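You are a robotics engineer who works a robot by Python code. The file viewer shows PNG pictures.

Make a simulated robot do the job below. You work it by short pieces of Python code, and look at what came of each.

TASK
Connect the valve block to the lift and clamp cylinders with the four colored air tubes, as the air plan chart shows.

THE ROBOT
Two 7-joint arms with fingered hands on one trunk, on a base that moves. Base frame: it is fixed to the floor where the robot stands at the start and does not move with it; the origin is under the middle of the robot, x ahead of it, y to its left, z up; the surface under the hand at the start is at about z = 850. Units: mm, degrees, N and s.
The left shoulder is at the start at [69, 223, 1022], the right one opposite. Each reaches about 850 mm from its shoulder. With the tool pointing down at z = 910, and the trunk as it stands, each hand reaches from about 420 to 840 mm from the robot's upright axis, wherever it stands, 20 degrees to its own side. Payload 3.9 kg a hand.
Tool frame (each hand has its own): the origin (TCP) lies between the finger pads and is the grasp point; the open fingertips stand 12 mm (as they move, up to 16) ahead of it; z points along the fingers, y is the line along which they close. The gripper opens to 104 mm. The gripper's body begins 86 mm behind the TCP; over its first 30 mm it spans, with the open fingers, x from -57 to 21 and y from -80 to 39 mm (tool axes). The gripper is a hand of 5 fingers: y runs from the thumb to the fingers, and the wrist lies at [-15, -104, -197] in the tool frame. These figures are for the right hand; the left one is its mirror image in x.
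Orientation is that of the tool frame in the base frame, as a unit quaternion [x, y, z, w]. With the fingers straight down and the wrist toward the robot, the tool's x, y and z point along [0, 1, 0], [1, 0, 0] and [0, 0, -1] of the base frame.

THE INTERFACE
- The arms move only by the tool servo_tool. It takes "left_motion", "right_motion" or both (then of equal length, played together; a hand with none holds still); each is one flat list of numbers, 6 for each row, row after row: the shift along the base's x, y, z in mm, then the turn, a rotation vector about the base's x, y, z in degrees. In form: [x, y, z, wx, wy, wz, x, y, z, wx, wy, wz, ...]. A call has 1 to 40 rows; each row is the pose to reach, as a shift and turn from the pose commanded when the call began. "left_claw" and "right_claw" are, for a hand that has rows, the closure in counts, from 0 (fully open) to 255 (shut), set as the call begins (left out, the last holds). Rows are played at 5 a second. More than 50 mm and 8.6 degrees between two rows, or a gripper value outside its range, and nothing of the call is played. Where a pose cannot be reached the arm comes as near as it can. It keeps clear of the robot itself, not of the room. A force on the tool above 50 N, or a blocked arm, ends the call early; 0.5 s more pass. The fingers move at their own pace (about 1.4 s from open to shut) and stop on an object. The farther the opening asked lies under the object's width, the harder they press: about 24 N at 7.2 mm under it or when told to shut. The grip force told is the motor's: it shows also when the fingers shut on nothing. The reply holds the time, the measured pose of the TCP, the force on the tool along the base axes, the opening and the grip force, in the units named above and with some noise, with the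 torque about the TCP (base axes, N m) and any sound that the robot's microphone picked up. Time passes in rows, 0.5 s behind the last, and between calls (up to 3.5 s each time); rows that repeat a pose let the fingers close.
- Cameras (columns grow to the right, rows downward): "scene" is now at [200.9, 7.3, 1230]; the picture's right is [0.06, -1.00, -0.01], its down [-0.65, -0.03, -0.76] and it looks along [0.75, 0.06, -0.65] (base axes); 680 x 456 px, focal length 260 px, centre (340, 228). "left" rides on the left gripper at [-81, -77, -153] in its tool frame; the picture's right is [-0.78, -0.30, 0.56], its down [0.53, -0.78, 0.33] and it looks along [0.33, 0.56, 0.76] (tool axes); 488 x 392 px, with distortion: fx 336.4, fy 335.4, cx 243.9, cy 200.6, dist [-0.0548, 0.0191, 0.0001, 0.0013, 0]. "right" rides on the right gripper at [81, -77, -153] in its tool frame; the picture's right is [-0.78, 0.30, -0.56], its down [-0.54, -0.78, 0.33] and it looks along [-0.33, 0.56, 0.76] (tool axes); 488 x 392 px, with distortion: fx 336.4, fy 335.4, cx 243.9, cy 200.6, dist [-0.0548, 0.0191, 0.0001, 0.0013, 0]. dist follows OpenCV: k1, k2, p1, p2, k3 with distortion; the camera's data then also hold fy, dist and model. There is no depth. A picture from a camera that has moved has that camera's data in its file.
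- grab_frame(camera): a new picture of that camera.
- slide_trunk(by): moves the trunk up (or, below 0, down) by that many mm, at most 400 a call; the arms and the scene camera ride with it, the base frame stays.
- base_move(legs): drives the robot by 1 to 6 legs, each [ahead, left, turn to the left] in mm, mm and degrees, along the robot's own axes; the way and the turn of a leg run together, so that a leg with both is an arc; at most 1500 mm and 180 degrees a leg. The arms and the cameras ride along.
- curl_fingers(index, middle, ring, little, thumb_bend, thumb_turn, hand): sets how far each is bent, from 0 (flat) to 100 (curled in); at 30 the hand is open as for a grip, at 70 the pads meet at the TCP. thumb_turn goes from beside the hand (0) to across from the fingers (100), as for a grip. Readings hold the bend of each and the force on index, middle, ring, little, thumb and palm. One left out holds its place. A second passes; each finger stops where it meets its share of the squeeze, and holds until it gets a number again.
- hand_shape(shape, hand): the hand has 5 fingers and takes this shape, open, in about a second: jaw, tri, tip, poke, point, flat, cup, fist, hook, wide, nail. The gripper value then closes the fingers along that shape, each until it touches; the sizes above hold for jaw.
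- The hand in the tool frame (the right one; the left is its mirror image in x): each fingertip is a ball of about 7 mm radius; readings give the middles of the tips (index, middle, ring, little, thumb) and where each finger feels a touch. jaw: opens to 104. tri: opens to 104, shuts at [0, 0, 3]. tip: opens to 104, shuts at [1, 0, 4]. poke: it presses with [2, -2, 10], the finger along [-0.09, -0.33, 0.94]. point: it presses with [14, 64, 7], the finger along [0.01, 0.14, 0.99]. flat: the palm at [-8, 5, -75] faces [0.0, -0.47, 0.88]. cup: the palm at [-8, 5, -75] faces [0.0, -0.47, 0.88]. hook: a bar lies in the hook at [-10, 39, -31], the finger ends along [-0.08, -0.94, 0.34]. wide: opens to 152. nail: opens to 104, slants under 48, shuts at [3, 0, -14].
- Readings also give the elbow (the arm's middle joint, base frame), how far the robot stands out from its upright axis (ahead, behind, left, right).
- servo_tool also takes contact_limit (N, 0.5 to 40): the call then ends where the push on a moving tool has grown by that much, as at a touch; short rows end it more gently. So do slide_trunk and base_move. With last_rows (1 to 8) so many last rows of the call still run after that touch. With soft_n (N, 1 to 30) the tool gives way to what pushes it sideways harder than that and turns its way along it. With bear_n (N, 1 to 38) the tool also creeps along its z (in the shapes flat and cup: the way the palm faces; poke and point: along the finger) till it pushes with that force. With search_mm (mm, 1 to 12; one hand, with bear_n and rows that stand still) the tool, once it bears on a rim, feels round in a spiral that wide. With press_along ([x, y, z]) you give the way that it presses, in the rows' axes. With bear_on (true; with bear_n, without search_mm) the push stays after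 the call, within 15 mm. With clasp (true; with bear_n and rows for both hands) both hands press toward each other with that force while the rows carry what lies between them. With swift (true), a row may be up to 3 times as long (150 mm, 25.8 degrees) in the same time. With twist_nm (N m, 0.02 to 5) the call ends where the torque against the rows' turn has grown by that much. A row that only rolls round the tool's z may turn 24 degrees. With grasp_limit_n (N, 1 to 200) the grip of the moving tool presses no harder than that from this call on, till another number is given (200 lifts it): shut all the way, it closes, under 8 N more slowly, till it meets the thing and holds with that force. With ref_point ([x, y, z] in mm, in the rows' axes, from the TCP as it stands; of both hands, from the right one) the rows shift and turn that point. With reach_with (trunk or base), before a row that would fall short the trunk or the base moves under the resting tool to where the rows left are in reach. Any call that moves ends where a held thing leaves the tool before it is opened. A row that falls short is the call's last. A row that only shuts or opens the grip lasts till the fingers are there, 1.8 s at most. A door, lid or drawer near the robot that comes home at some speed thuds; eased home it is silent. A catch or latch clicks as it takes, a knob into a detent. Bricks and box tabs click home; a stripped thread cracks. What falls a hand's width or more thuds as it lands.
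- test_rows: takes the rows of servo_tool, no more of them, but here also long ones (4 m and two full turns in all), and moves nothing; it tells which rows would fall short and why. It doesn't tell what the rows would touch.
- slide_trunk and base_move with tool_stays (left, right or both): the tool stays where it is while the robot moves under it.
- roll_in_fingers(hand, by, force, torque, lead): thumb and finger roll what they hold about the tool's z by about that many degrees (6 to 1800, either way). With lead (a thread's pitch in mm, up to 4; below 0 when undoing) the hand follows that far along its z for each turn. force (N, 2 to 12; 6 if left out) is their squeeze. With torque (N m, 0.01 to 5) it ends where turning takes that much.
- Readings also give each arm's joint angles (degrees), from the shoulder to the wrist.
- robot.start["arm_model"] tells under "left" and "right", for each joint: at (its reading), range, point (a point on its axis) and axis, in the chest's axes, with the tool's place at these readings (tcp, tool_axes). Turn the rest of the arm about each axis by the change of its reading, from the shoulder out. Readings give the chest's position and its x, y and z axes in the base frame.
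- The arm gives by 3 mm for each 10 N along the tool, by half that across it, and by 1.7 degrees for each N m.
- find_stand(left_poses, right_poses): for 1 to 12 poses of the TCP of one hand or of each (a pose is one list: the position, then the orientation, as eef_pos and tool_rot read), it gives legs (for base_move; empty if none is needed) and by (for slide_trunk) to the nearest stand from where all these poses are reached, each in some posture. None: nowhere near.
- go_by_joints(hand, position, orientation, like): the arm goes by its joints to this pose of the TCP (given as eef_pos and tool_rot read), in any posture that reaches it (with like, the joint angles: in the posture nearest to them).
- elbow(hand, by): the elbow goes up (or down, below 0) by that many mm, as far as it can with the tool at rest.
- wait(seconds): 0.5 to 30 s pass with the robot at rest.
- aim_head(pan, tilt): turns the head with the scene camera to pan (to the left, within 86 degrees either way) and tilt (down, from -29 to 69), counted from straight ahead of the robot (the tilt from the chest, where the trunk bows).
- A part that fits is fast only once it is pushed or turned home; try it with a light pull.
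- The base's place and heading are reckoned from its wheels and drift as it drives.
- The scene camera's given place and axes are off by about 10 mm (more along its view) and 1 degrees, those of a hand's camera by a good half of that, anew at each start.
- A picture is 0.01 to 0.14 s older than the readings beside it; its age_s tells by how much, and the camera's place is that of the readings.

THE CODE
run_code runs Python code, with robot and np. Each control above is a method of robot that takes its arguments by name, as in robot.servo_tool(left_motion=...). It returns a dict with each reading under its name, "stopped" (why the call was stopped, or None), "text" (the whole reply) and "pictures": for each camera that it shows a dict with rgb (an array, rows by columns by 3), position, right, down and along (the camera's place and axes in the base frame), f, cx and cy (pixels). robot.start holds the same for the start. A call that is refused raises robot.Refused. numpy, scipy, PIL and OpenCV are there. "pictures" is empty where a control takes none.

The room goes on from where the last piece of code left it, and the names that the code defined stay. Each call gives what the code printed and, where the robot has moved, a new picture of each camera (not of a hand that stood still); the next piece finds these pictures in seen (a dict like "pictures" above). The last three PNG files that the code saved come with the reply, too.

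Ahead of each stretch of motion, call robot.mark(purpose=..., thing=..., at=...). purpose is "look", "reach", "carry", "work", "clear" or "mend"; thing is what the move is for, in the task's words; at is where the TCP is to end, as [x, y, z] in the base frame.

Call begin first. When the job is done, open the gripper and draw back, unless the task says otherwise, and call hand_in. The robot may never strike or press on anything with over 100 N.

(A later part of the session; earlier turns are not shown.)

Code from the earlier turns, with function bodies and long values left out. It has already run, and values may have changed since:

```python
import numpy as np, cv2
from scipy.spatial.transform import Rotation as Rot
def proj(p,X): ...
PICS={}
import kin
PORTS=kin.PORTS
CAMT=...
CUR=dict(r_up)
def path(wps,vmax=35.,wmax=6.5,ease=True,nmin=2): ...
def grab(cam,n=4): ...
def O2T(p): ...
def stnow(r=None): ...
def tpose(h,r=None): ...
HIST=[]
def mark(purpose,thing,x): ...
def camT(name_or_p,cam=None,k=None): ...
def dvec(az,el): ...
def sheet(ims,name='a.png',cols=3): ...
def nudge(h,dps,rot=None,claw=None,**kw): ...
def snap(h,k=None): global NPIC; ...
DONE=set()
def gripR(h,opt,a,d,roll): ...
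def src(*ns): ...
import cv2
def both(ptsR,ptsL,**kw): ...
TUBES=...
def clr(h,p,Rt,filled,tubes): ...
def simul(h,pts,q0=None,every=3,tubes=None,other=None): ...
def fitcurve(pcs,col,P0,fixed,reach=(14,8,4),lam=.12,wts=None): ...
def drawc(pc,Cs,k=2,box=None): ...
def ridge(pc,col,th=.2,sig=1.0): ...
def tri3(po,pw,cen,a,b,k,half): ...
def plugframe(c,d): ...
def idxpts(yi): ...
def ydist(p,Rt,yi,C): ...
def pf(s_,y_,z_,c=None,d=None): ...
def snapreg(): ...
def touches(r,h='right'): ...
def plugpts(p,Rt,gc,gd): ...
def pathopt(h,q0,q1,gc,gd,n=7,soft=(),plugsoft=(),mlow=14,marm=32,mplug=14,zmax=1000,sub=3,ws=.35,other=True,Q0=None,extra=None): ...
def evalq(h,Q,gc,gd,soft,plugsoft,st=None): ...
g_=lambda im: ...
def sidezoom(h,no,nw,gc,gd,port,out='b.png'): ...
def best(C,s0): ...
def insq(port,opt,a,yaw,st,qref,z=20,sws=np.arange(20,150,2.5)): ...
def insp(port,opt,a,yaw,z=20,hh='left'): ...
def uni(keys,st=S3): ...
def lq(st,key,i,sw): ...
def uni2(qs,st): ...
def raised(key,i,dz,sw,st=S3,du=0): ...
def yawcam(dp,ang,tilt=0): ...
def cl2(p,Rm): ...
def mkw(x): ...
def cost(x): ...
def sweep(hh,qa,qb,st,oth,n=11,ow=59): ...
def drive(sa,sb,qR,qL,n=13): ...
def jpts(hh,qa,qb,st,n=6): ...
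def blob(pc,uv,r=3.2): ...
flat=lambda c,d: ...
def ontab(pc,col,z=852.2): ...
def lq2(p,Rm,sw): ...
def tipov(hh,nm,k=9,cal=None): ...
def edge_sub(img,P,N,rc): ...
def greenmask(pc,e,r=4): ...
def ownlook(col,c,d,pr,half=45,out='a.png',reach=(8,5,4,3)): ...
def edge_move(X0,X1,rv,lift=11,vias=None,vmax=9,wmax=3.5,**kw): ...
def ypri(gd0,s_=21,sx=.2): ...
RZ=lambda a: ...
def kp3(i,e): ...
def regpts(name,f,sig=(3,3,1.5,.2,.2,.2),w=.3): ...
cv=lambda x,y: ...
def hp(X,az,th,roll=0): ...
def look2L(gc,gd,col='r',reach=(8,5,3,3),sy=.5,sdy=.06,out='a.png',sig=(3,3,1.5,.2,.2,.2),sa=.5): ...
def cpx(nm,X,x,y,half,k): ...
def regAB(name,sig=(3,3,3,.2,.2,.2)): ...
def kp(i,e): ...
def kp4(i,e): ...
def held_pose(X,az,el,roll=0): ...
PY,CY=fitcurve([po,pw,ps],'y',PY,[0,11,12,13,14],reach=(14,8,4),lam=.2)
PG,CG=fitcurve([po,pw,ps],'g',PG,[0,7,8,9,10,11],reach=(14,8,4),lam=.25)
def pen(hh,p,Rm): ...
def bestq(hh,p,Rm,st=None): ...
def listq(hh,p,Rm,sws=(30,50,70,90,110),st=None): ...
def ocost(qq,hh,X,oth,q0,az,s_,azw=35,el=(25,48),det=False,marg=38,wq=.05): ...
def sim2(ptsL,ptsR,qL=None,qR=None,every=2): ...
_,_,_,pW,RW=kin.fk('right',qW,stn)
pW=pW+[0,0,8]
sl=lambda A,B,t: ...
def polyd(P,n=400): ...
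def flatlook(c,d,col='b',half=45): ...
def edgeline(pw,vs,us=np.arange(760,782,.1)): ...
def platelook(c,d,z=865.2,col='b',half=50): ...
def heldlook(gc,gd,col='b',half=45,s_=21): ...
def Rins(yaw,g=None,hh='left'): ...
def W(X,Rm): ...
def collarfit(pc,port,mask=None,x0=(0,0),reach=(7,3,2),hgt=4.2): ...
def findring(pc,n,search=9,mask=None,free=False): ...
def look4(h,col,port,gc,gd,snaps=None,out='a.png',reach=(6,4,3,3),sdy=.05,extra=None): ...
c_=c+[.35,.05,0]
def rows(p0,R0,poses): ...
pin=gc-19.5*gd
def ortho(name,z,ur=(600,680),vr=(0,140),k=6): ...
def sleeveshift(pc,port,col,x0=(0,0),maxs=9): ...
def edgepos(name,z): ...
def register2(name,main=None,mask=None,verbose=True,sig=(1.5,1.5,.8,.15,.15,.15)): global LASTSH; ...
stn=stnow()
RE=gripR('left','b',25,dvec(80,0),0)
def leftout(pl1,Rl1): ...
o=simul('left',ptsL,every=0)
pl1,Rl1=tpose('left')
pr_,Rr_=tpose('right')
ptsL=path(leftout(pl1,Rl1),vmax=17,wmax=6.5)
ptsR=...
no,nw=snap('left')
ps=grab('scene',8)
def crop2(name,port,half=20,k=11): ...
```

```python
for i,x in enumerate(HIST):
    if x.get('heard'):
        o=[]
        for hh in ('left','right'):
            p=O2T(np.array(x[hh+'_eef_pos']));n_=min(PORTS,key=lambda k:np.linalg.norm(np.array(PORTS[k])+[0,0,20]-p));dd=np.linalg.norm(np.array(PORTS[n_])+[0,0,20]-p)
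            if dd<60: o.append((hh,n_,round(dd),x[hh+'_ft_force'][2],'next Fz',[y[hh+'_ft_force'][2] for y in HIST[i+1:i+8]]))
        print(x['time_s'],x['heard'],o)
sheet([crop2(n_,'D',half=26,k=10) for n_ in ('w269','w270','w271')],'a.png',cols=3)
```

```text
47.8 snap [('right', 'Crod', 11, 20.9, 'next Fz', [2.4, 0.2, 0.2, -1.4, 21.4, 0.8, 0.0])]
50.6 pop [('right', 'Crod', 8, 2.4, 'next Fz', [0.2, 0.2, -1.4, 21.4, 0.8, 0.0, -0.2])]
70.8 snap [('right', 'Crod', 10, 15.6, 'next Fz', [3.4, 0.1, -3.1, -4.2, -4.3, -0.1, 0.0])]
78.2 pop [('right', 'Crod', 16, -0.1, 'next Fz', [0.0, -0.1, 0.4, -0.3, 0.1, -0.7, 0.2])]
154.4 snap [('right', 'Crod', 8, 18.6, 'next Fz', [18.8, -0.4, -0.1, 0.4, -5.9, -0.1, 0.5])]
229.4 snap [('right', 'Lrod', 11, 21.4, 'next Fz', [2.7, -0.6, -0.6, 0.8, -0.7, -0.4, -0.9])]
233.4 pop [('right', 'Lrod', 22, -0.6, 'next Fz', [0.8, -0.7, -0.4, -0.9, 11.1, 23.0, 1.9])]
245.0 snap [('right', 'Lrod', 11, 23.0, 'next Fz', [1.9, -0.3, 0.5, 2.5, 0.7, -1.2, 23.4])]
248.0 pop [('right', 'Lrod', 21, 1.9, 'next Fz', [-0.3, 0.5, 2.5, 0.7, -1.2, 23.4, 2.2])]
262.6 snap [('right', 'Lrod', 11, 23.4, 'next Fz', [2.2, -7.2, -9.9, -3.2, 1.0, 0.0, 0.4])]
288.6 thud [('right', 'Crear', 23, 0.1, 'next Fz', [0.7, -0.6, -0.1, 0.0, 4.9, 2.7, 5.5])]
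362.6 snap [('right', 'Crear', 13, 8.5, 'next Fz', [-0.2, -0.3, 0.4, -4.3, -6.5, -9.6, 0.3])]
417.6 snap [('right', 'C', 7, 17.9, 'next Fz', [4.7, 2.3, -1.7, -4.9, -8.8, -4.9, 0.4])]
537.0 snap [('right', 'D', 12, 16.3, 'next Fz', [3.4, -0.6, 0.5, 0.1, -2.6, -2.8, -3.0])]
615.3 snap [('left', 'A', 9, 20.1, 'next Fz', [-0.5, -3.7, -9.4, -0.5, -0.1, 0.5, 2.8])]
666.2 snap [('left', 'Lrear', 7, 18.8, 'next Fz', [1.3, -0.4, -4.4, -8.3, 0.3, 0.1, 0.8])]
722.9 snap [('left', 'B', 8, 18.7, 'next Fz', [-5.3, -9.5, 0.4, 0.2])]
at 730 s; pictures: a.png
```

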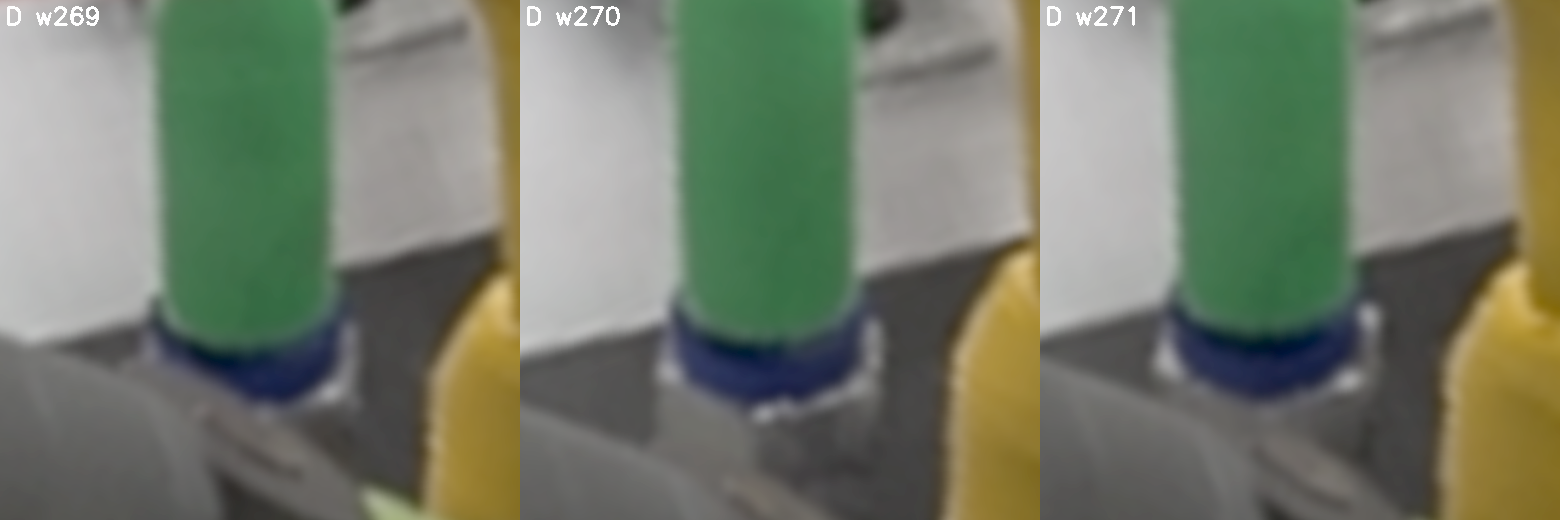

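```python
def showlog(t0,t1,hh='right'):
    for x in HIST:
        if t0<=x['time_s']<=t1: print(' ',x['time_s'],'z %.1f'%x[hh+'_eef_pos'][2],'F',x[hh+'_ft_force'],x.get(hh+'_mean force'),'gf',x[hh+'_gripper_force'],'w',x[hh+'_gripper_width'],x[hh+'_shape'],x.get('heard'),(x['stopped'] or '')[:60])
for nm,a_,b_ in (('Crod 1',47,52),('Crod 2',70,79),('Lrod 1',229,234),('Lrod 2',245,249),('Lrod 3',262,268),('C',417,424),('D',535,556)):
    print(nm);showlog(a_,b_)
```

```text
Crod 1
  47.8 z 929.1 F [2.0, 1.1, 20.9] [1.88, 1.12, 20.07] gf 23.6 w 8.5 tip snap 
  50.6 z 940.6 F [1.2, 1.4, 2.4] [0.23, 0.09, 0.18] gf 16.7 w 9.0 tip pop 
Crod 2
  70.8 z 939.5 F [0.0, -4.0, 15.6] [0.24, -3.25, 16.19] gf 24.6 w 6.3 tip snap 
  72.1 z 939.3 F [-1.1, -2.8, 3.4] [-0.82, -2.53, 2.7] gf 23.9 w 6.4 tip None 
  73.9 z 941.0 F [-1.2, -1.0, 0.1] [-0.84, -0.55, -0.18] gf 23.7 w 3.6 tip None 
  75.5 z 944.4 F [-1.1, -1.6, -3.1] [-0.86, -1.54, -4.07] gf 24.0 w 2.7 tip None 
  76.4 z 945.8 F [-1.0, -2.8, -4.2] [-0.94, -1.89, -4.09] gf 24.2 w 2.7 tip None 
  77.3 z 950.1 F [0.1, -2.5, -4.3] [-0.1, -2.34, -3.65] gf 24.1 w 2.7 tip None 
  78.2 z 950.4 F [-0.1, -1.0, -0.1] [0.2, -1.73, -2.32] gf 24.1 w 2.7 tip pop 
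  79.0 z 958.3 F [-0.4, 0.1, 0.0] None gf 24.1 w 2.4 tip None 
Lrod 1
  229.4 z 942.9 F [0.9, -2.9, 21.4] [0.32, -2.41, 20.4] gf 24.0 w 6.5 tip snap 
  230.7 z 944.3 F [1.7, 1.1, 2.7] None gf 23.3 w 6.5 tip None 
  232.1 z 945.8 F [1.4, 2.4, -0.6] [1.1, 2.09, -0.34] gf 16.6 w 6.3 tip None 
  233.4 z 956.5 F [0.8, 0.2, -0.6] [-0.32, -0.17, -0.19] gf 16.0 w 7.2 tip pop 
Lrod 2
  245.0 z 941.8 F [-0.3, -4.1, 23.0] [0.05, -4.07, 22.74] gf 24.2 w 6.9 tip snap 
  248.0 z 955.5 F [-0.5, 0.7, 1.9] [0.09, -0.6, -0.6] gf 15.7 w 5.8 tip pop 
Lrod 3
  262.6 z 941.4 F [-1.3, -2.6, 23.4] [-1.0, -2.22, 23.45] gf 25.0 w 6.0 tip snap 
  263.9 z 943.0 F [1.0, -1.3, 2.2] [0.92, -1.08, 2.38] gf 15.2 w 5.4 tip None 
  265.0 z 945.9 F [-1.4, 0.9, -7.2] None gf 14.7 w 4.4 tip None 
  265.9 z 946.4 F [-0.4, -0.3, -9.9] None gf 14.6 w 5.2 tip None 
  266.5 z 945.9 F [0.2, 1.3, -3.2] None gf 14.4 w 5.1 tip None 
C
  417.6 z 921.7 F [-0.4, -2.6, 17.9] None gf 24.3 w 9.7 tip snap 
  418.7 z 923.3 F [-0.2, -1.1, 4.7] None gf 24.1 w 9.7 tip None 
  419.3 z 923.6 F [0.6, 0.2, 2.3] None gf 24.2 w 9.7 tip None 
  419.9 z 924.1 F [-1.4, 0.7, -1.7] None gf 24.1 w 9.8 tip None 
  420.8 z 924.6 F [-1.3, 0.0, -4.9] None gf 24.0 w 9.8 tip None 
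  421.3 z 925.3 F [-2.9, -0.6, -8.8] None gf 23.5 w 9.4 tip None 
  422.0 z 923.7 F [-2.3, -3.3, -4.9] None gf 23.6 w 9.4 tip None 
D
  535.2 z 932.1 F [-1.4, -2.4, 13.7] None gf 23.6 w 9.0 tip None 
  537.0 z 922.0 F [-0.5, 1.6, 16.3] None gf 24.3 w 8.2 tip snap 
  537.9 z 924.8 F [-1.9, 2.3, 3.4] None gf 23.9 w 7.6 tip None 
  538.4 z 926.6 F [-0.6, 2.6, -0.6] None gf 24.3 w 7.5 tip None 
  538.9 z 927.0 F [-1.4, 2.8, 0.5] None gf 24.0 w 7.5 tip None 
  539.6 z 927.5 F [-0.7, 3.8, 0.1] None gf 24.5 w 7.2 tip None 
  540.1 z 927.8 F [-0.9, 3.4, -2.6] None gf 23.9 w 7.2 tip None 
  540.6 z 927.5 F [-1.0, 5.0, -2.8] None gf 24.0 w 7.3 tip None 
  541.3 z 928.0 F [-1.1, 6.7, -3.0] None gf 24.2 w 7.3 tip None 
  541.9 z 930.8 F [-3.0, 6.6, -4.8] None gf 23.3 w 7.4 tip None 
  542.6 z 932.0 F [-1.3, 6.9, -5.3] None gf 24.3 w 7.5 tip None 
  543.3 z 937.1 F [-1.9, 11.0, -0.3] None gf 24.0 w 6.4 tip None 
  544.1 z 937.6 F [-2.7, 11.6, 0.1] None gf 24.1 w 5.3 tip None 
  547.4 z 938.2 F [1.5, -0.3, 0.1] [-0.36, 0.78, 0.4] gf 0.1 w 27.2 tip None 
  554.5 z 1225.2 F [0.0, -1.6, -0.1] None gf 0.0 w 27.2 tip None
at 730 s; pictures: none, as the robot has not moved
```

```python
x=[y for y in HIST if y['time_s']==537.0][0];p,Rm=tpose('right',x);print(p,Rm.round(2),x['right_joint angles'],x['robot x, y, heading'],CUR['robot x, y, heading'],x['chest position'],CUR['chest position'])
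po,pw=camT(no),camT(nw);psT=camT(ps,'scene');stn=stnow()
Pb,CB=fitcurve([po,pw,psT],'b',np.array([[644,75,940],[647,71,975],[675,55,1005],[725,25,1040],[780,-20,1065],[790,-80,1065],[750,-125,1030],[716,-144,985],[709.4,-148.3,950]],float),[0,8],reach=(25,14,8,4))
Pr3,CRr=fitcurve([po,pw,psT],'r',np.array([[643,121,940],[643,111,976],[652,77,993],[668,27,981],[698,-27,956],[695,-65,942],[693,-98,935],[664,-147,946],[634,-173,985],[603,-170,1004],[590,-160,950]],float),[0,10],reach=(12,8,4))
_,CY2=fitcurve([po,pw,psT],'y',CY[np.linspace(0,len(CY)-1,12).astype(int)],[0,11],reach=(8,5,4));_,CG2=fitcurve([po,pw,psT],'g',CG[np.linspace(0,len(CG)-1,12).astype(int)],[0,11],reach=(8,5,4))
def resamp(C,n=70): s_=np.r_[0,np.cumsum(np.linalg.norm(np.diff(C,axis=0),axis=1))];t=np.linspace(0,s_[-1],n);return np.stack([np.interp(t,s_,C[:,i]) for i in range(3)],1)
TUBES.update(b=resamp(CB),r=resamp(CRr),y=resamp(CY2),g=resamp(CG2))
for k in 'rygb': print(k,TUBES[k][::6].round().astype(int).tolist())
Cs=[(TUBES[k],(255,255,255)) for k in 'rygb'];sheet([drawc(pw,Cs,k=2),drawc(po,Cs,k=2)],'b.png',cols=2)
PD=np.array(PORTS['D']);OTH=sorted(DONE-{'D'});TG=TUBES['g'][np.linalg.norm(TUBES['g']-PD,axis=1)>55]
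def penD(hh,p,Rm): return [*clr(hh,p,Rm,OTH,[])[:2]]+[clr(hh,p,Rm,[],[T_])[2] for T_ in (TUBES['r'],TUBES['y'],TG,TUBES['b'])]
for hh,opt in (('left','a'),('left','b'),('right','b'),('right','a')):
  for a in (25,45):
    for yaw in range(0,360,15):
        p,Rm=insp('D',opt,a,yaw,hh=hh);pe=penD(hh,p,Rm)
        if pe[0]<20 or pe[1]<3 or min(pe[2:])<-6: continue
        b=bestq(hh,p,Rm);print(hh,opt,a,yaw,'big low r y g b',np.round(pe).astype(int),None if b is None else (round(b[1]),round(b[2]),b[3].round().astype(int).tolist()))
```

```text
[641.9 -11.4 922. ] [[-0.1 -0.9  0.3]
 [-0.3  0.3  0.9]
 [-0.9  0.  -0.4]] [70.6, 45.6, -109.5, 77.1, 22.6, 30.8, -28.8] [257.9, -233.9, 69.8] [162.7, 1.2, -12.0] [250.1, -257.9, 1272.6] [135.7, 7.4, 1271.7]
r [[643, 121, 940], [645, 111, 980], [655, 73, 993], [664, 33, 983], [682, -2, 967], [691, -38, 945], [691, -78, 931], [682, -117, 940], [657, -148, 955], [635, -173, 982], [603, -174, 1003], [587, -159, 971]]
y [[645, 27, 940], [657, 24, 977], [691, 7, 983], [698, -25, 958], [702, -54, 929], [714, -90, 916], [728, -129, 916], [737, -168, 924], [737, -202, 947], [732, -237, 968], [722, -275, 980], [712, -311, 969]]
g [[646, -21, 940], [659, -33, 976], [693, -49, 991], [727, -72, 992], [752, -105, 989], [768, -141, 980], [759, -181, 973], [740, -217, 968], [710, -243, 973], [672, -259, 979], [633, -267, 985], [598, -268, 969]]
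b [[644, 75, 940], [653, 65, 979], [684, 55, 1004], [721, 42, 1019], [757, 23, 1030], [790, -2, 1039], [814, -35, 1046], [812, -75, 1054], [787, -108, 1056], [759, -133, 1038], [732, -144, 1008], [714, -148, 971]]
left a 25 0 big low r y g b [50 14 47 18 15 48] (15, 48, [-23, -7, 23, 129, 41, -44, -113])
left a 25 345 big low r y g b [89  4 43  8 17 34] (19, 89, [-21, 0, 30, 125, 62, -56, -128])
left a 45 0 big low r y g b [54 10 36 13  2 42] (13, 49, [-10, -6, 29, 131, 33, -74, -95])
left b 25 180 big low r y g b [71  5  2  8 13 11] (18, 69, [72, 45, -127, 40, 1, 97, 117])
left b 25 195 big low r y g b [105   5  -3   0  24  20] (20, 103, [27, 48, -26, 55, 123, -95, -32])
left b 45 30 big low r y g b [47 21 -5 32 20 69] (13, 36, [91, 24, -134, 94, 90, -102, -119])
left b 45 60 big low r y g b [90 23  0 27 19 38] (11, 90, [90, 22, -136, 73, 113, -102, -116])
left b 45 75 big low r y g b [108  21   8  18  19   6] (10, 90, [88, 22, -134, 63, 121, -105, -113])
right b 25 0 big low r y g b [51 10 47 18 27 48] None
right b 25 180 big low r y g b [71  5 -3  8 -3 10] None
right b 25 345 big low r y g b [92  4 43  8 28 34] None
right b 45 0 big low r y g b [51 10 41 13 23 42] None
right b 45 90 big low r y g b [24 14  0  9 15 43] (11, -47, [68, -12, -102, 62, 75, -18, 57])
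right a 45 30 big low r y g b [53 22  9 20  2 58] (4, -35, [59, -19, -80, 46, 106, -53, -128])
right a 45 60 big low r y g b [106  30  -1  27  -2  38] None
right a 45 75 big low r y g b [117  33   9  18  -4  12] None
right a 45 285 big low r y g b [46 14 -6  6  5  0] None
at 730 s; pictures: b.png
```

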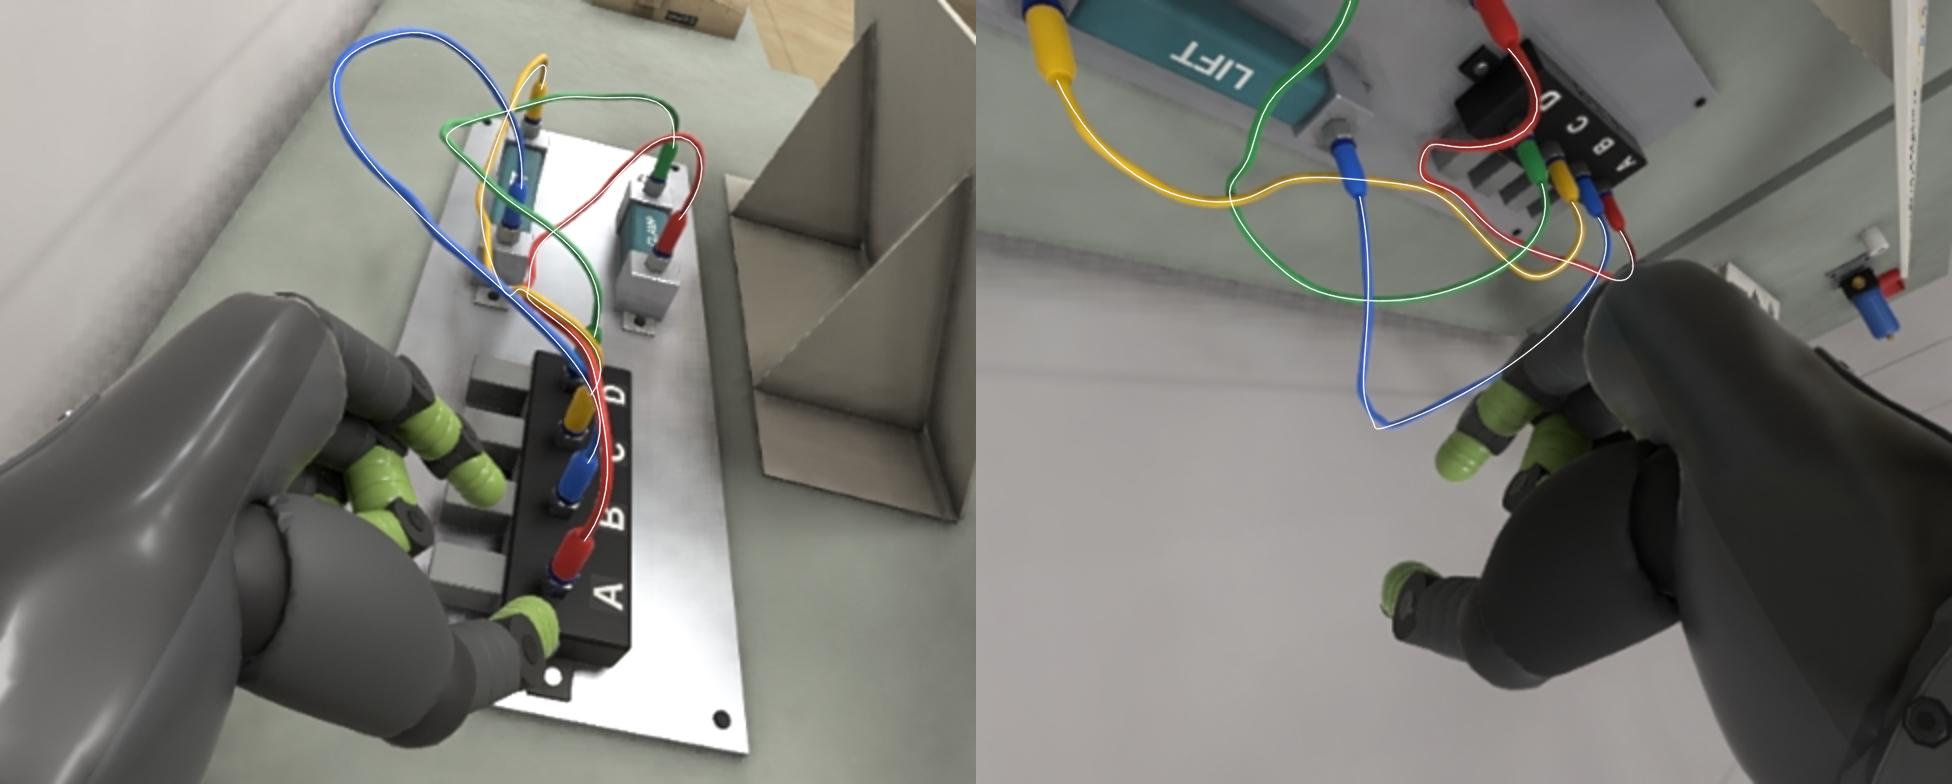

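```python
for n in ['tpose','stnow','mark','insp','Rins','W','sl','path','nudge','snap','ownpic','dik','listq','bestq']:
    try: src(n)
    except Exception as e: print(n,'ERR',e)
print(pin, TG[:3], OTH)
no,nw=snap('left')
from PIL import Image
a=camT(no)['rgb'];b=camT(nw)['rgb'];c_=camT(grab('scene'))['rgb'] if True else None
print(no,nw,a.shape,b.shape)
sheet_=np.zeros((456+392,976,3),np.uint8);sheet_[:392,:488]=a;sheet_[:392,488:]=b;sheet_[392:,:680]=c_
Image.fromarray(cv2.resize(sheet_,None,fx=2,fy=2,interpolation=cv2.INTER_CUBIC)).save('a.png')
```

```text
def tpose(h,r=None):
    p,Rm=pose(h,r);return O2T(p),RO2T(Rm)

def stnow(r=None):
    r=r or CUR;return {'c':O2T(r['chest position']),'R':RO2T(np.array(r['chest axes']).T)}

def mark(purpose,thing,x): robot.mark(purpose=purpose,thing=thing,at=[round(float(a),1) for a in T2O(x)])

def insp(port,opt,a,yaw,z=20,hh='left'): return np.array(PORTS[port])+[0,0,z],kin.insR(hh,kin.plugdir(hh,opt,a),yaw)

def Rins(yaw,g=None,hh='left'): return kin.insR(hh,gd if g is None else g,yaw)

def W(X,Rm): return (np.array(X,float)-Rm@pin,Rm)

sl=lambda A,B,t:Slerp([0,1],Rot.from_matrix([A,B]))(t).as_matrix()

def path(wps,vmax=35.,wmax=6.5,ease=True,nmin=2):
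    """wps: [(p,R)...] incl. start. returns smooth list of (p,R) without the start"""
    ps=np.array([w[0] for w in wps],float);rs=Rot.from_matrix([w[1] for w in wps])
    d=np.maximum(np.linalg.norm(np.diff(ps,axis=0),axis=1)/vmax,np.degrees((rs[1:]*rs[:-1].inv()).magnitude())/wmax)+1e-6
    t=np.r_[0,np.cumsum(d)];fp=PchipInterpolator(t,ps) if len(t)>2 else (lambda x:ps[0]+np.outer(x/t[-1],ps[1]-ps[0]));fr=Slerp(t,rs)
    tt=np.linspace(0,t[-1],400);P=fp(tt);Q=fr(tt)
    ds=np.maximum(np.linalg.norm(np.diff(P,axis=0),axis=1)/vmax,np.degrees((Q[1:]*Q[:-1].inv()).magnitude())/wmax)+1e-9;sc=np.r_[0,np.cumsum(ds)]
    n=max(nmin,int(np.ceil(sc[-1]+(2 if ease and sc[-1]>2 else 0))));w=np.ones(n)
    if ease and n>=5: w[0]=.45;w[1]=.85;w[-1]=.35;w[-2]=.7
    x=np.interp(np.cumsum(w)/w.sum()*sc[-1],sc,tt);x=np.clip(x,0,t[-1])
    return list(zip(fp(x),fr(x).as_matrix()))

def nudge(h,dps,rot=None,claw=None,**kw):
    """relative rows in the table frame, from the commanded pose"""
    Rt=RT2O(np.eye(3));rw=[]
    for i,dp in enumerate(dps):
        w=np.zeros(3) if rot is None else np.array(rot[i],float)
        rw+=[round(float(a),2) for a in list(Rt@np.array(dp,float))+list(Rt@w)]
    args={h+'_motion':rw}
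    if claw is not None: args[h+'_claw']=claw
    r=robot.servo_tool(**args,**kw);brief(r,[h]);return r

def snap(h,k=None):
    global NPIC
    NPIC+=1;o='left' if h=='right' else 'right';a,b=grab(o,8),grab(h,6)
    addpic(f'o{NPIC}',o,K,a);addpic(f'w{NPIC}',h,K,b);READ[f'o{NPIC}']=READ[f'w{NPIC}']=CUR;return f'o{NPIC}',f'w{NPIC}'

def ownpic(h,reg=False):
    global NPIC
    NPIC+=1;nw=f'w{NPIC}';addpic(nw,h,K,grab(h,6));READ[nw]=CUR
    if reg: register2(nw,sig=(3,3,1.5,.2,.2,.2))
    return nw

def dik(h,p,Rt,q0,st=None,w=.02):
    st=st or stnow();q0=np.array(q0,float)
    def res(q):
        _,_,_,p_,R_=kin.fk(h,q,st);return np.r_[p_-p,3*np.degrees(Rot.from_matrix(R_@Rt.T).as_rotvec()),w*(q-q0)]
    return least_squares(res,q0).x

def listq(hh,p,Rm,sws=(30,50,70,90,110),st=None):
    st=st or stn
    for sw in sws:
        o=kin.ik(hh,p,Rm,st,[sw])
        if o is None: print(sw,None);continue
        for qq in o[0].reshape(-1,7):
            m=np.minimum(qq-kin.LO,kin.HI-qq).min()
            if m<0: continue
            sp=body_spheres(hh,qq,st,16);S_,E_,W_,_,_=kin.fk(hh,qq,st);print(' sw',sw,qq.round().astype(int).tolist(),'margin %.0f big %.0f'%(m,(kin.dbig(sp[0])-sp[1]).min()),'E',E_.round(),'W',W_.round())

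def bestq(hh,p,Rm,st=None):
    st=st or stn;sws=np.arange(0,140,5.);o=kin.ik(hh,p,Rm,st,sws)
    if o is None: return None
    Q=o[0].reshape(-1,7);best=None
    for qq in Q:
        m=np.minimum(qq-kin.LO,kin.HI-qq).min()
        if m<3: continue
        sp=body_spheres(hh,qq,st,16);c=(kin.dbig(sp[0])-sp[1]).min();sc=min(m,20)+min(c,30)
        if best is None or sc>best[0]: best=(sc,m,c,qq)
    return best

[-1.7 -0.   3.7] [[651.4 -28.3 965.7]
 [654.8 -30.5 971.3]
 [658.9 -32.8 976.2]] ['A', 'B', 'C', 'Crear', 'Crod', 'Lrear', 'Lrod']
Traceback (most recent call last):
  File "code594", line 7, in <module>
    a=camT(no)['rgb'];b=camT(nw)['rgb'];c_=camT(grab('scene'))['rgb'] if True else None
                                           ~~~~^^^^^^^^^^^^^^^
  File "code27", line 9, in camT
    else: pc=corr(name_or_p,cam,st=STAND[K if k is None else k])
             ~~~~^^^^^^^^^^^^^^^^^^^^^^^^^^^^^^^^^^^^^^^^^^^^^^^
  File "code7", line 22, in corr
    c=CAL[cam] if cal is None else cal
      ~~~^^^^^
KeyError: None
at 730 s; pictures: none, as the robot has not moved
```

```python
c_=grab('scene')['rgb']
sheet_=np.zeros((456+392,976,3),np.uint8);sheet_[:392,:488]=a;sheet_[:392,488:]=b;sheet_[392:,:680]=c_
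Image.fromarray(cv2.resize(sheet_,None,fx=2,fy=2,interpolation=cv2.INTER_CUBIC)).save('a.png')
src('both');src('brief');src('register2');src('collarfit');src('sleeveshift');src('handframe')
```

```text
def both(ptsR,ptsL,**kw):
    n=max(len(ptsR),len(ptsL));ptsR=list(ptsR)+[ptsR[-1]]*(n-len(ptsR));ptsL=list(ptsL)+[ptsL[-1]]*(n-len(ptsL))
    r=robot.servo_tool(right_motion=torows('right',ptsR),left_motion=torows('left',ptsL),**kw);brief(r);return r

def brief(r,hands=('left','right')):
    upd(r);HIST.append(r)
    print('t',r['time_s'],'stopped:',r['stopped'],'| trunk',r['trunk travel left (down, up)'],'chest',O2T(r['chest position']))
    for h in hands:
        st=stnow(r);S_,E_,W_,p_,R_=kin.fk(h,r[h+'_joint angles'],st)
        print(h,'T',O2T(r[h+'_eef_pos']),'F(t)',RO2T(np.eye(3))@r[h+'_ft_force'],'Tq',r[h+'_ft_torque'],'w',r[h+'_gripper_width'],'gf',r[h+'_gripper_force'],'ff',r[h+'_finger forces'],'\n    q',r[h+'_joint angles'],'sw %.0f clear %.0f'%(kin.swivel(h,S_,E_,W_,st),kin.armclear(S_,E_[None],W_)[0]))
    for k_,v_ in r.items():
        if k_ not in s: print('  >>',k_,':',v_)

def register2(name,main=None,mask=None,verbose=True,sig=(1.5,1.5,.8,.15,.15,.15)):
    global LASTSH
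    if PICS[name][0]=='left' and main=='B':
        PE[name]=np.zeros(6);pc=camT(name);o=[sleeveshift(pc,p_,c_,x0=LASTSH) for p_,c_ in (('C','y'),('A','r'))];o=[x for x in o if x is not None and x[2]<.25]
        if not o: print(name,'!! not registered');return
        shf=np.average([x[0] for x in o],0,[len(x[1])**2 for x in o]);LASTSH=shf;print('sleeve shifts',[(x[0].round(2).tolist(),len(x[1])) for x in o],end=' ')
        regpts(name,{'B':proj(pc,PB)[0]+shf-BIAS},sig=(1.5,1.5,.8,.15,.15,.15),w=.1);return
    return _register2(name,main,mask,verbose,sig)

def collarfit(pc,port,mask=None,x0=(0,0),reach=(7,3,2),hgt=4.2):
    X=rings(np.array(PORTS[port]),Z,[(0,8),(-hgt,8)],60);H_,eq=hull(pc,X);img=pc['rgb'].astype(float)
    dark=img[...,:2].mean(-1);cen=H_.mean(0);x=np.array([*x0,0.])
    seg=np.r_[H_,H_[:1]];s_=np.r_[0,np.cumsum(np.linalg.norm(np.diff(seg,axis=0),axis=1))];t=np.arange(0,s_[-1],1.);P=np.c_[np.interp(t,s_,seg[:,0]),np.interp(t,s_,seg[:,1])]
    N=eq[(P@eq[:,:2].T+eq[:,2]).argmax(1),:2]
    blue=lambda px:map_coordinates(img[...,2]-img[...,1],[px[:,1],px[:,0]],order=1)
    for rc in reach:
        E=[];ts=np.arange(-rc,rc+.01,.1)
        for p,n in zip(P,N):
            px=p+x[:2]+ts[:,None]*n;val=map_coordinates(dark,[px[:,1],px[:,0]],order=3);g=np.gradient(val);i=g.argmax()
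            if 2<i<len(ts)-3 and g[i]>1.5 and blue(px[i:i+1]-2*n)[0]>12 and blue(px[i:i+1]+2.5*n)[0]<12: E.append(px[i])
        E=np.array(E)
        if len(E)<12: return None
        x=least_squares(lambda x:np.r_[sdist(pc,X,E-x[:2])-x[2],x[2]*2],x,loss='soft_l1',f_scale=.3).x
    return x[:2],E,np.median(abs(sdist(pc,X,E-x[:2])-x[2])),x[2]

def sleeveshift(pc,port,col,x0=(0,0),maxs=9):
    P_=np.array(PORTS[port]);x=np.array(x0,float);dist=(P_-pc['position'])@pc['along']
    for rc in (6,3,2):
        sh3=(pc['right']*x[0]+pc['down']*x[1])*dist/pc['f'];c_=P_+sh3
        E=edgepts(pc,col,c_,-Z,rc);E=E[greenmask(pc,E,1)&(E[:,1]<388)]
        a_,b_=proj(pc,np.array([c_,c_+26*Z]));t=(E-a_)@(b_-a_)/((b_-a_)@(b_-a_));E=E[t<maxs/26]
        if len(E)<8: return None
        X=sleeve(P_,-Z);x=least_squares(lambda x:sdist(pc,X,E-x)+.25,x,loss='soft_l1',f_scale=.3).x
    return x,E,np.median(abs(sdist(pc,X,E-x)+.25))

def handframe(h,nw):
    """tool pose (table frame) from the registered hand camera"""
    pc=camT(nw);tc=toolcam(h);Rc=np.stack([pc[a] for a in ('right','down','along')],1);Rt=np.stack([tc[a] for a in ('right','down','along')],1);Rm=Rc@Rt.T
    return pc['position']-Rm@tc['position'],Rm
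at 730 s; pictures: a.png
```

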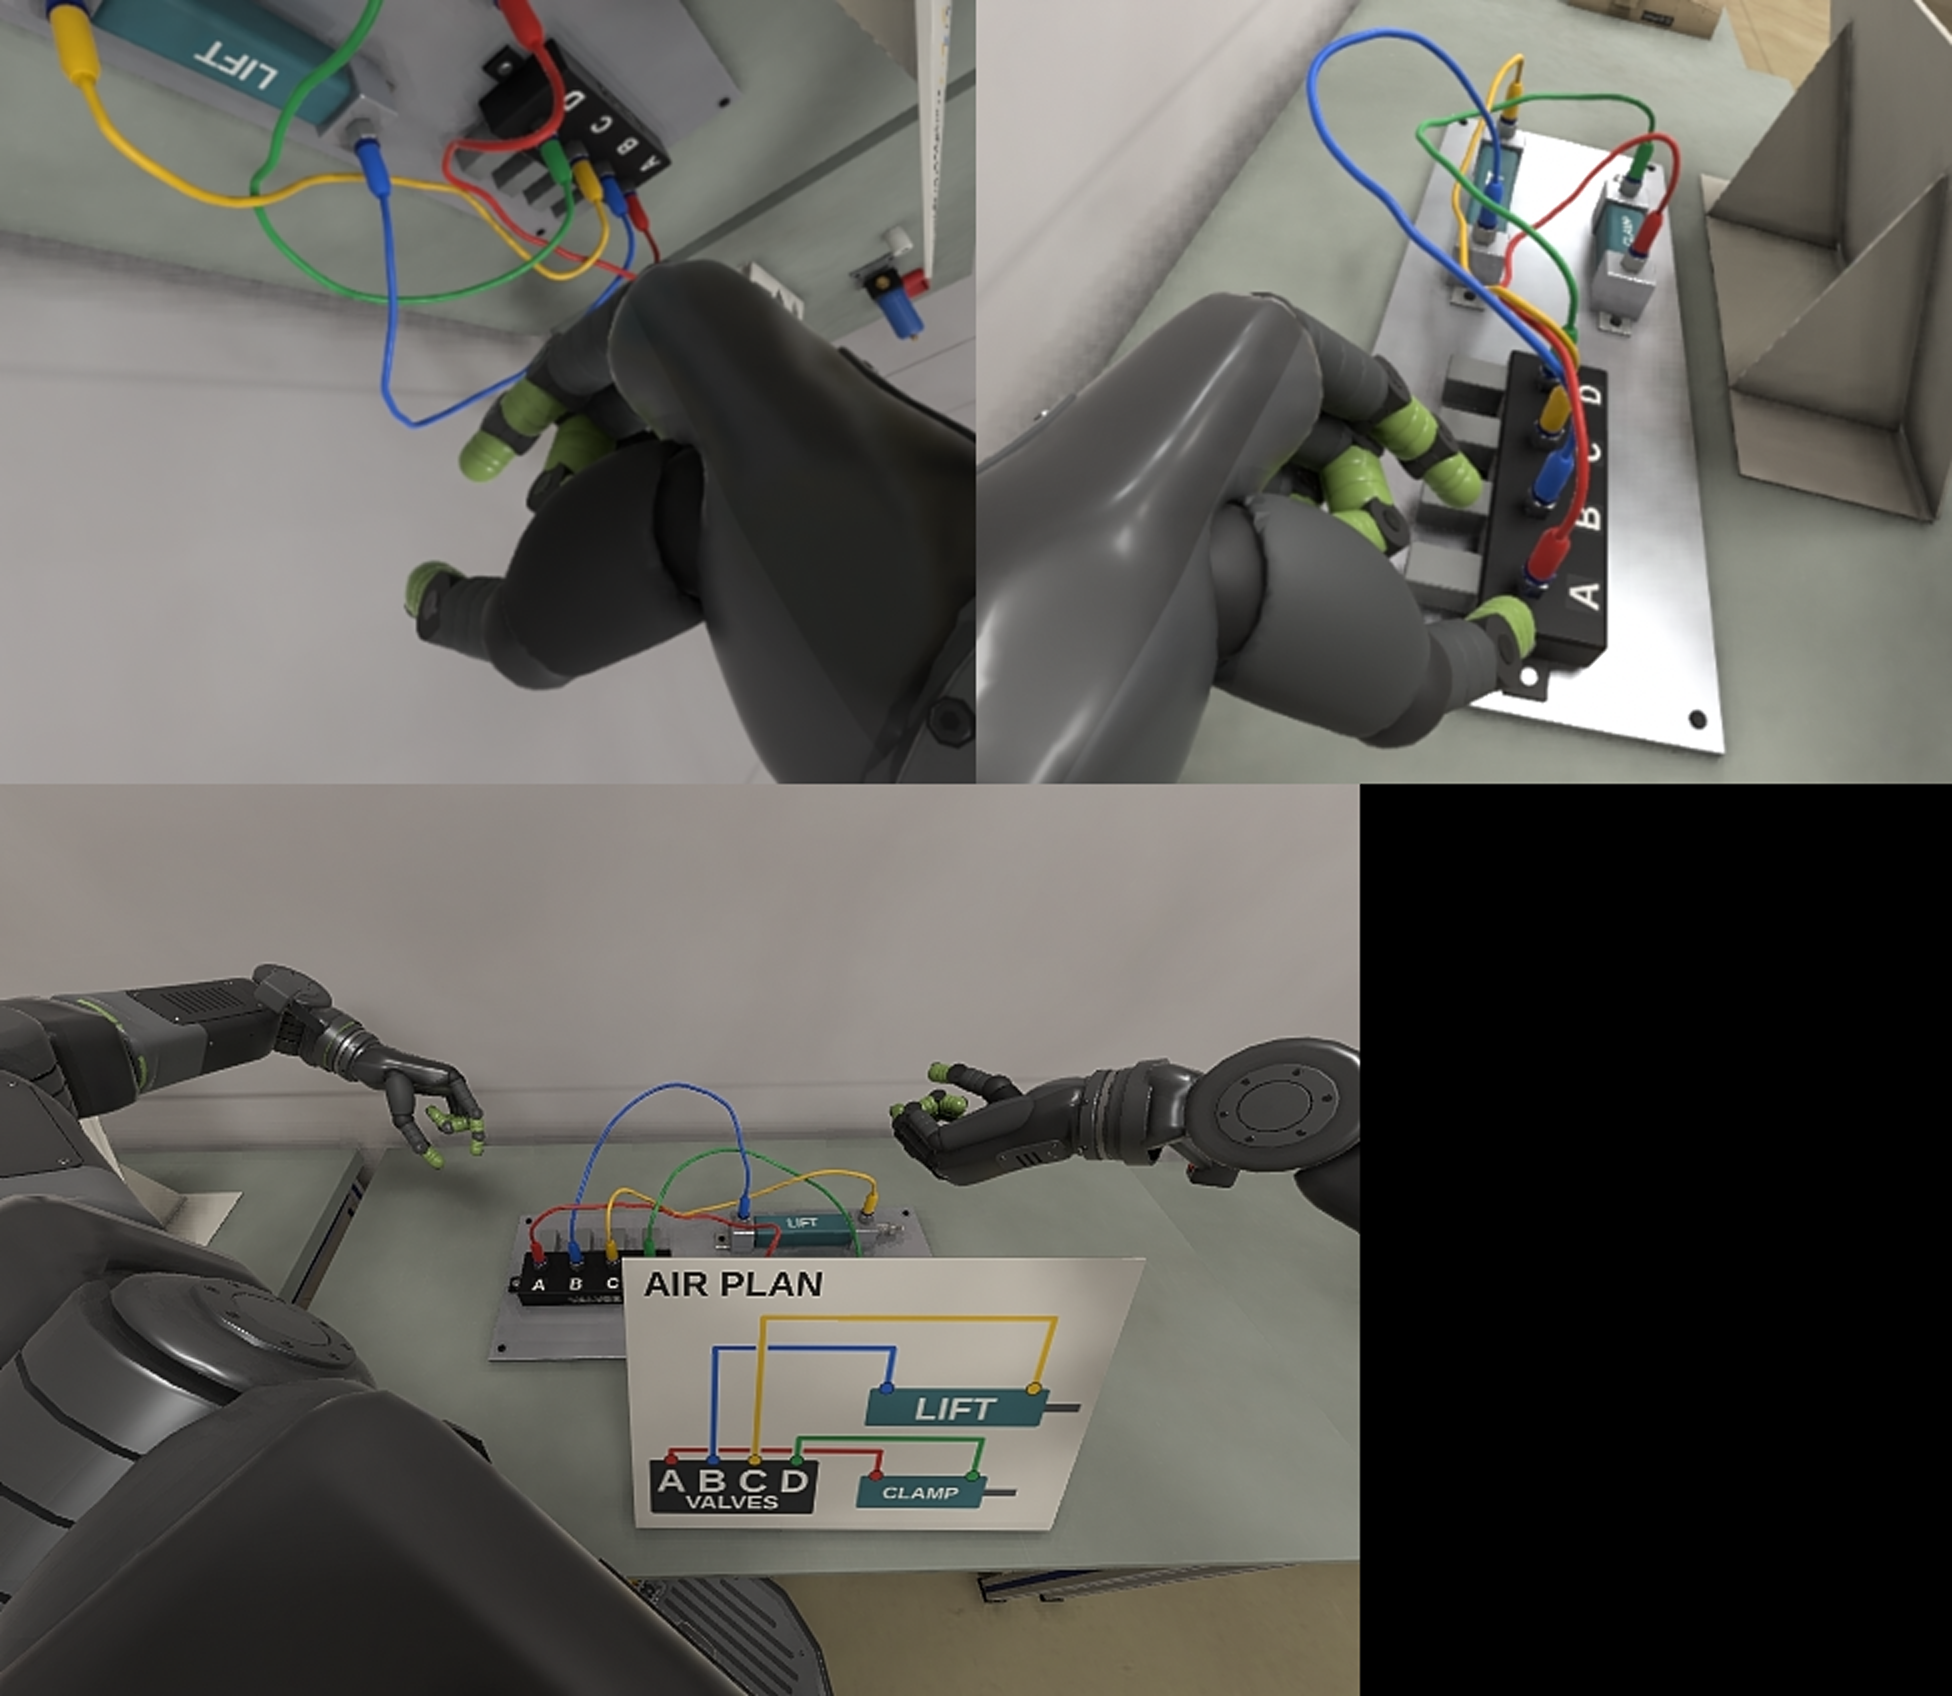

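```python
stn=stnow();pL,RL=tpose('left');print(pL,RL.round(2))
print('hold dir in tool for opt a 25',kin.plugdir('left','a',25))
for opt,a_,yaw in [('a',25,350),('a',25,0),('a',30,335),('a',35,320),('a',25,330),('b',25,190),('b',25,210),('b',30,230)]:
    p_,Rm=insp('D',opt,a_,yaw)
    print(opt,a_,yaw,'pen',np.round(penD('left',p_,Rm)),'turn from now %.0f'%np.degrees(Rot.from_matrix(Rm@RL.T).magnitude()),'axes',Rm.round(2).T.tolist(),'cam',(p_+Rm@CAMT['left'][0]).round())
    listq('left',p_,Rm,sws=(10,30,50,70,90,110))
```

```text
sw 30 [-29, 14, 11, 129, -157, 31, 100] margin 7 big 48 E [229. 257. 985.] W [ 473.   83. 1024.]
 sw 50 [-31, 31, 1, 129, -3, -27, -42] margin 15 big 48 E [ 288.  323. 1021.] W [ 473.   83. 1024.]
 sw 70 [-29, 49, -10, 129, -27, -32, -6] margin 15 big 48 E [ 360.  360. 1071.] W [ 473.   83. 1024.]
 sw 90 [-19, 65, -28, 129, -40, -43, 20] margin 15 big 48 E [ 437.  366. 1127.] W [ 473.   83. 1024.]
 sw 90 [-19, 65, -28, 129, 140, 43, -160] margin 12 big 48 E [ 437.  366. 1127.] W [ 473.   83. 1024.]
 sw 110 [24, 76, -79, 129, -45, -56, 38] margin 15 big 48 E [ 509.  339. 1183.] W [ 473.   83. 1024.]
 sw 110 [24, 76, -79, 129, 135, 56, -142] margin 15 big 48 E [ 509.  339. 1183.] W [ 473.   83. 1024.]
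a 30 335 pen [106.  -3.  33.   1.  15.  26.] turn from now 114 axes [[0.45, -0.21, 0.87], [-0.42, -0.91, 0.0], [0.78, -0.37, -0.5]] cam [521. 122. 933.]
 sw 10 [-12, 0, 37, 121, 66, -76, -130] margin 23 big 106 E [253. 151. 948.] W [ 542.  142. 1039.]
 sw 10 [-12, 0, 37, 121, -114, 76, 50] margin 23 big 106 E [253. 151. 948.] W [ 542.  142. 1039.]
 sw 30 [-21, 14, 27, 121, 72, -60, -123] margin 23 big 106 E [263. 239. 971.] W [ 542.  142. 1039.]
 sw 30 [-21, 14, 27, 121, -108, 60, 57] margin 23 big 106 E [263. 239. 971.] W [ 542.  142. 1039.]
 sw 50 [-28, 30, 19, 121, 76, -42, -117] margin 23 big 106 E [ 293.  314. 1014.] W [ 542.  142. 1039.]
 sw 50 [-28, 30, 19, 121, -104, 42, 63] margin 23 big 106 E [ 293.  314. 1014.] W [ 542.  142. 1039.]
 sw 70 [-34, 46, 11, 121, 79, -25, -110] margin 23 big 106 E [ 341.  367. 1073.] W [ 542.  142. 1039.]
 sw 70 [-34, 46, 11, 121, -101, 25, 70] margin 23 big 106 E [ 341.  367. 1073.] W [ 542.  142. 1039.]
 sw 90 [-38, 62, 3, 121, 72, -7, -94] margin 23 big 106 E [ 399.  390. 1139.] W [ 542.  142. 1039.]
 sw 90 [-38, 62, 3, 121, -108, 7, 86] margin 23 big 106 E [ 399.  390. 1139.] W [ 542.  142. 1039.]
 sw 110 [-34, 79, -10, 121, -77, -11, 65] margin 23 big 106 E [ 462.  382. 1206.] W [ 542.  142. 1039.]
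 sw 110 [-34, 79, -10, 121, 103, 11, -115] margin 23 big 106 E [ 462.  382. 1206.] W [ 542.  142. 1039.]
a 35 320 pen [117. -10.  12.  -8.  13.   6.] turn from now 116 axes [[0.44, -0.37, 0.82], [-0.64, -0.77, 0.0], [0.63, -0.53, -0.57]] cam [564. 148. 949.]
 sw 10 [-5, 7, 39, 114, 71, -94, -132] margin 21 big 117 E [311. 157. 947.] W [ 596.  157. 1053.]
 sw 10 [-5, 7, 39, 114, -109, 94, 48] margin 21 big 117 E [311. 157. 947.] W [ 596.  157. 1053.]
 sw 30 [-14, 20, 29, 114, 81, -77, -128] margin 30 big 117 E [316. 241. 972.] W [ 596.  157. 1053.]
 sw 30 [-14, 20, 29, 114, -99, 77, 52] margin 30 big 117 E [316. 241. 972.] W [ 596.  157. 1053.]
 sw 50 [-22, 35, 21, 114, 90, -60, -126] margin 30 big 117 E [ 338.  313. 1018.] W [ 596.  157. 1053.]
 sw 50 [-22, 35, 21, 114, -90, 60, 54] margin 30 big 117 E [ 338.  313. 1018.] W [ 596.  157. 1053.]
 sw 70 [-28, 50, 13, 114, 102, -43, -129] margin 30 big 117 E [ 375.  363. 1079.] W [ 596.  157. 1053.]
 sw 70 [-28, 50, 13, 114, -78, 43, 51] margin 30 big 117 E [ 375.  363. 1079.] W [ 596.  157. 1053.]
 sw 90 [-33, 66, 6, 114, 121, -27, -140] margin 30 big 117 E [ 422.  385. 1150.] W [ 596.  157. 1053.]
 sw 90 [-33, 66, 6, 114, -59, 27, 40] margin 30 big 117 E [ 422.  385. 1150.] W [ 596.  157. 1053.]
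 sw 110 [-33, 82, -6, 114, -12, 16, 1] margin 30 big 117 E [ 473.  378. 1220.] W [ 596.  157. 1053.]
a 25 330 pen [111.  -6.  34.  -2.  19.  23.] turn from now 120 axes [[0.37, -0.21, 0.91], [-0.5, -0.87, 0.0], [0.78, -0.45, -0.42]] cam [534. 132. 918.]
 sw 10 [-12, 0, 40, 118, 72, -79, -140] margin 23 big 111 E [255. 149. 948.] W [ 549.  155. 1024.]
 sw 10 [-12, 0, 40, 118, -108, 79, 40] margin 23 big 111 E [255. 149. 948.] W [ 549.  155. 1024.]
 sw 30 [-21, 13, 29, 118, 80, -62, -136] margin 26 big 111 E [262. 236. 970.] W [ 549.  155. 1024.]
 sw 30 [-21, 13, 29, 118, -100, 62, 44] margin 26 big 111 E [262. 236. 970.] W [ 549.  155. 1024.]
 sw 50 [-28, 28, 20, 118, 88, -44, -133] margin 26 big 111 E [ 289.  311. 1012.] W [ 549.  155. 1024.]
 sw 50 [-28, 28, 20, 118, -92, 44, 47] margin 26 big 111 E [ 289.  311. 1012.] W [ 549.  155. 1024.]
 sw 70 [-34, 44, 12, 118, 99, -26, -135] margin 26 big 111 E [ 333.  364. 1068.] W [ 549.  155. 1024.]
 sw 70 [-34, 44, 12, 118, -81, 26, 45] margin 26 big 111 E [ 333.  364. 1068.] W [ 549.  155. 1024.]
 sw 90 [-38, 60, 4, 118, 132, -10, -160] margin 12 big 111 E [ 391.  390. 1132.] W [ 549.  155. 1024.]
 sw 90 [-38, 60, 4, 118, -48, 10, 20] margin 26 big 111 E [ 391.  390. 1132.] W [ 549.  155. 1024.]
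 sw 110 [-36, 77, -9, 118, -120, -13, 100] margin 26 big 111 E [ 453.  385. 1197.] W [ 549.  155. 1024.]
 sw 110 [-36, 77, -9, 118, 60, 13, -80] margin 26 big 111 E [ 453.  385. 1197.] W [ 549.  155. 1024.]
b 25 190 pen [92.  5. -2.  4. 23. 21.] turn from now 25 axes [[0.42, 0.07, -0.91], [0.17, -0.98, 0.0], [-0.89, -0.16, -0.42]] cam [ 735.   73. 1065.]
 sw 30 [28, 33, 4, 50, 92, -114, -31] margin 1 big 90 E [ 515.  169. 1039.] W [810. 114. 997.]
 sw 30 [28, 33, 4, 50, -88, 114, 149] margin 1 big 90 E [ 515.  169. 1039.] W [810. 114. 997.]
 sw 50 [29, 41, -14, 50, 110, -106, -32] margin 9 big 90 E [ 527.  200. 1062.] W [810. 114. 997.]
 sw 50 [29, 41, -14, 50, -70, 106, 148] margin 9 big 90 E [ 527.  200. 1062.] W [810. 114. 997.]
 sw 70 [34, 49, -36, 50, 127, -98, -37] margin 17 big 90 E [ 543.  221. 1093.] W [810. 114. 997.]
 sw 70 [34, 49, -36, 50, -53, 98, 143] margin 17 big 90 E [ 543.  221. 1093.] W [810. 114. 997.]
 sw 90 [44, 54, -62, 50, 144, -92, -43] margin 20 big 90 E [ 561.  228. 1128.] W [810. 114. 997.]
 sw 90 [44, 54, -62, 50, -36, 92, 137] margin 23 big 90 E [ 561.  228. 1128.] W [810. 114. 997.]
 sw 110 [58, 56, -92, 50, 162, -88, -51] margin 2 big 90 E [ 580.  221. 1163.] W [810. 114. 997.]
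 sw 110 [58, 56, -92, 50, -18, 88, 129] margin 27 big 90 E [ 580.  221. 1163.] W [810. 114. 997.]
b 25 210 pen [148.  -5.  -3. -10.  24.  13.] turn from now 19 axes [[0.37, 0.21, -0.91], [0.5, -0.87, 0.0], [-0.78, -0.45, -0.42]] cam [ 698.   98. 1065.]
 sw 10 [17, 22, 32, 69, 79, -111, -18] margin 4 big 101 E [451. 156. 989.] W [754. 162. 997.]
 sw 10 [17, 22, 32, 69, -101, 111, 162] margin 4 big 101 E [451. 156. 989.] W [754. 162. 997.]
 sw 30 [12, 32, 17, 69, 96, -100, -17] margin 15 big 140 E [ 455.  210. 1005.] W [754. 162. 997.]
 sw 30 [12, 32, 17, 69, -84, 100, 163] margin 9 big 140 E [ 455.  210. 1005.] W [754. 162. 997.]
 sw 50 [9, 43, 2, 69, 112, -88, -20] margin 27 big 146 E [ 468.  255. 1037.] W [754. 162. 997.]
 sw 50 [9, 43, 2, 69, -68, 88, 160] margin 12 big 146 E [ 468.  255. 1037.] W [754. 162. 997.]
 sw 70 [11, 53, -16, 69, 129, -78, -26] margin 35 big 146 E [ 490.  286. 1079.] W [754. 162. 997.]
 sw 70 [11, 53, -16, 69, -51, 78, 154] margin 18 big 146 E [ 490.  286. 1079.] W [754. 162. 997.]
 sw 90 [21, 63, -42, 69, 147, -70, -35] margin 17 big 146 E [ 517.  299. 1127.] W [754. 162. 997.]
 sw 90 [21, 63, -42, 69, -33, 70, 145] margin 27 big 146 E [ 517.  299. 1127.] W [754. 162. 997.]
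 sw 110 [45, 68, -80, 69, -12, 66, 133] margin 39 big 146 E [ 546.  292. 1175.] W [754. 162. 997.]
b 30 230 pen [168.  -9.  -6.  -5.  24. -13.] turn from now 27 axes [[0.32, 0.38, -0.87], [0.77, -0.64, 0.0], [-0.56, -0.66, -0.5]] cam [ 646.   99. 1074.]
 sw 10 [5, 15, 39, 90, 76, -97, -7] margin 18 big 116 E [382. 164. 961.] W [ 680.  182. 1013.]
 sw 30 [-3, 26, 27, 90, 90, -83, -6] margin 32 big 160 E [383. 233. 982.] W [ 680.  182. 1013.]
 sw 50 [-9, 39, 16, 90, 104, -68, -7] margin 47 big 160 E [ 398.  292. 1021.] W [ 680.  182. 1013.]
 sw 70 [-12, 53, 4, 90, 120, -54, -14] margin 44 big 160 E [ 425.  334. 1073.] W [ 680.  182. 1013.]
 sw 70 [-12, 53, 4, 90, -60, 54, 166] margin 6 big 160 E [ 425.  334. 1073.] W [ 680.  182. 1013.]
 sw 90 [-10, 66, -13, 90, 143, -43, -27] margin 21 big 160 E [ 461.  354. 1133.] W [ 680.  182. 1013.]
 sw 90 [-10, 66, -13, 90, -37, 43, 153] margin 19 big 160 E [ 461.  354. 1133.] W [ 680.  182. 1013.]
 sw 110 [13, 78, -50, 90, -8, 38, 133] margin 39 big 160 E [ 502.  349. 1193.] W [ 680.  182. 1013.]
at 730 s; pictures: none, as the robot has not moved
```

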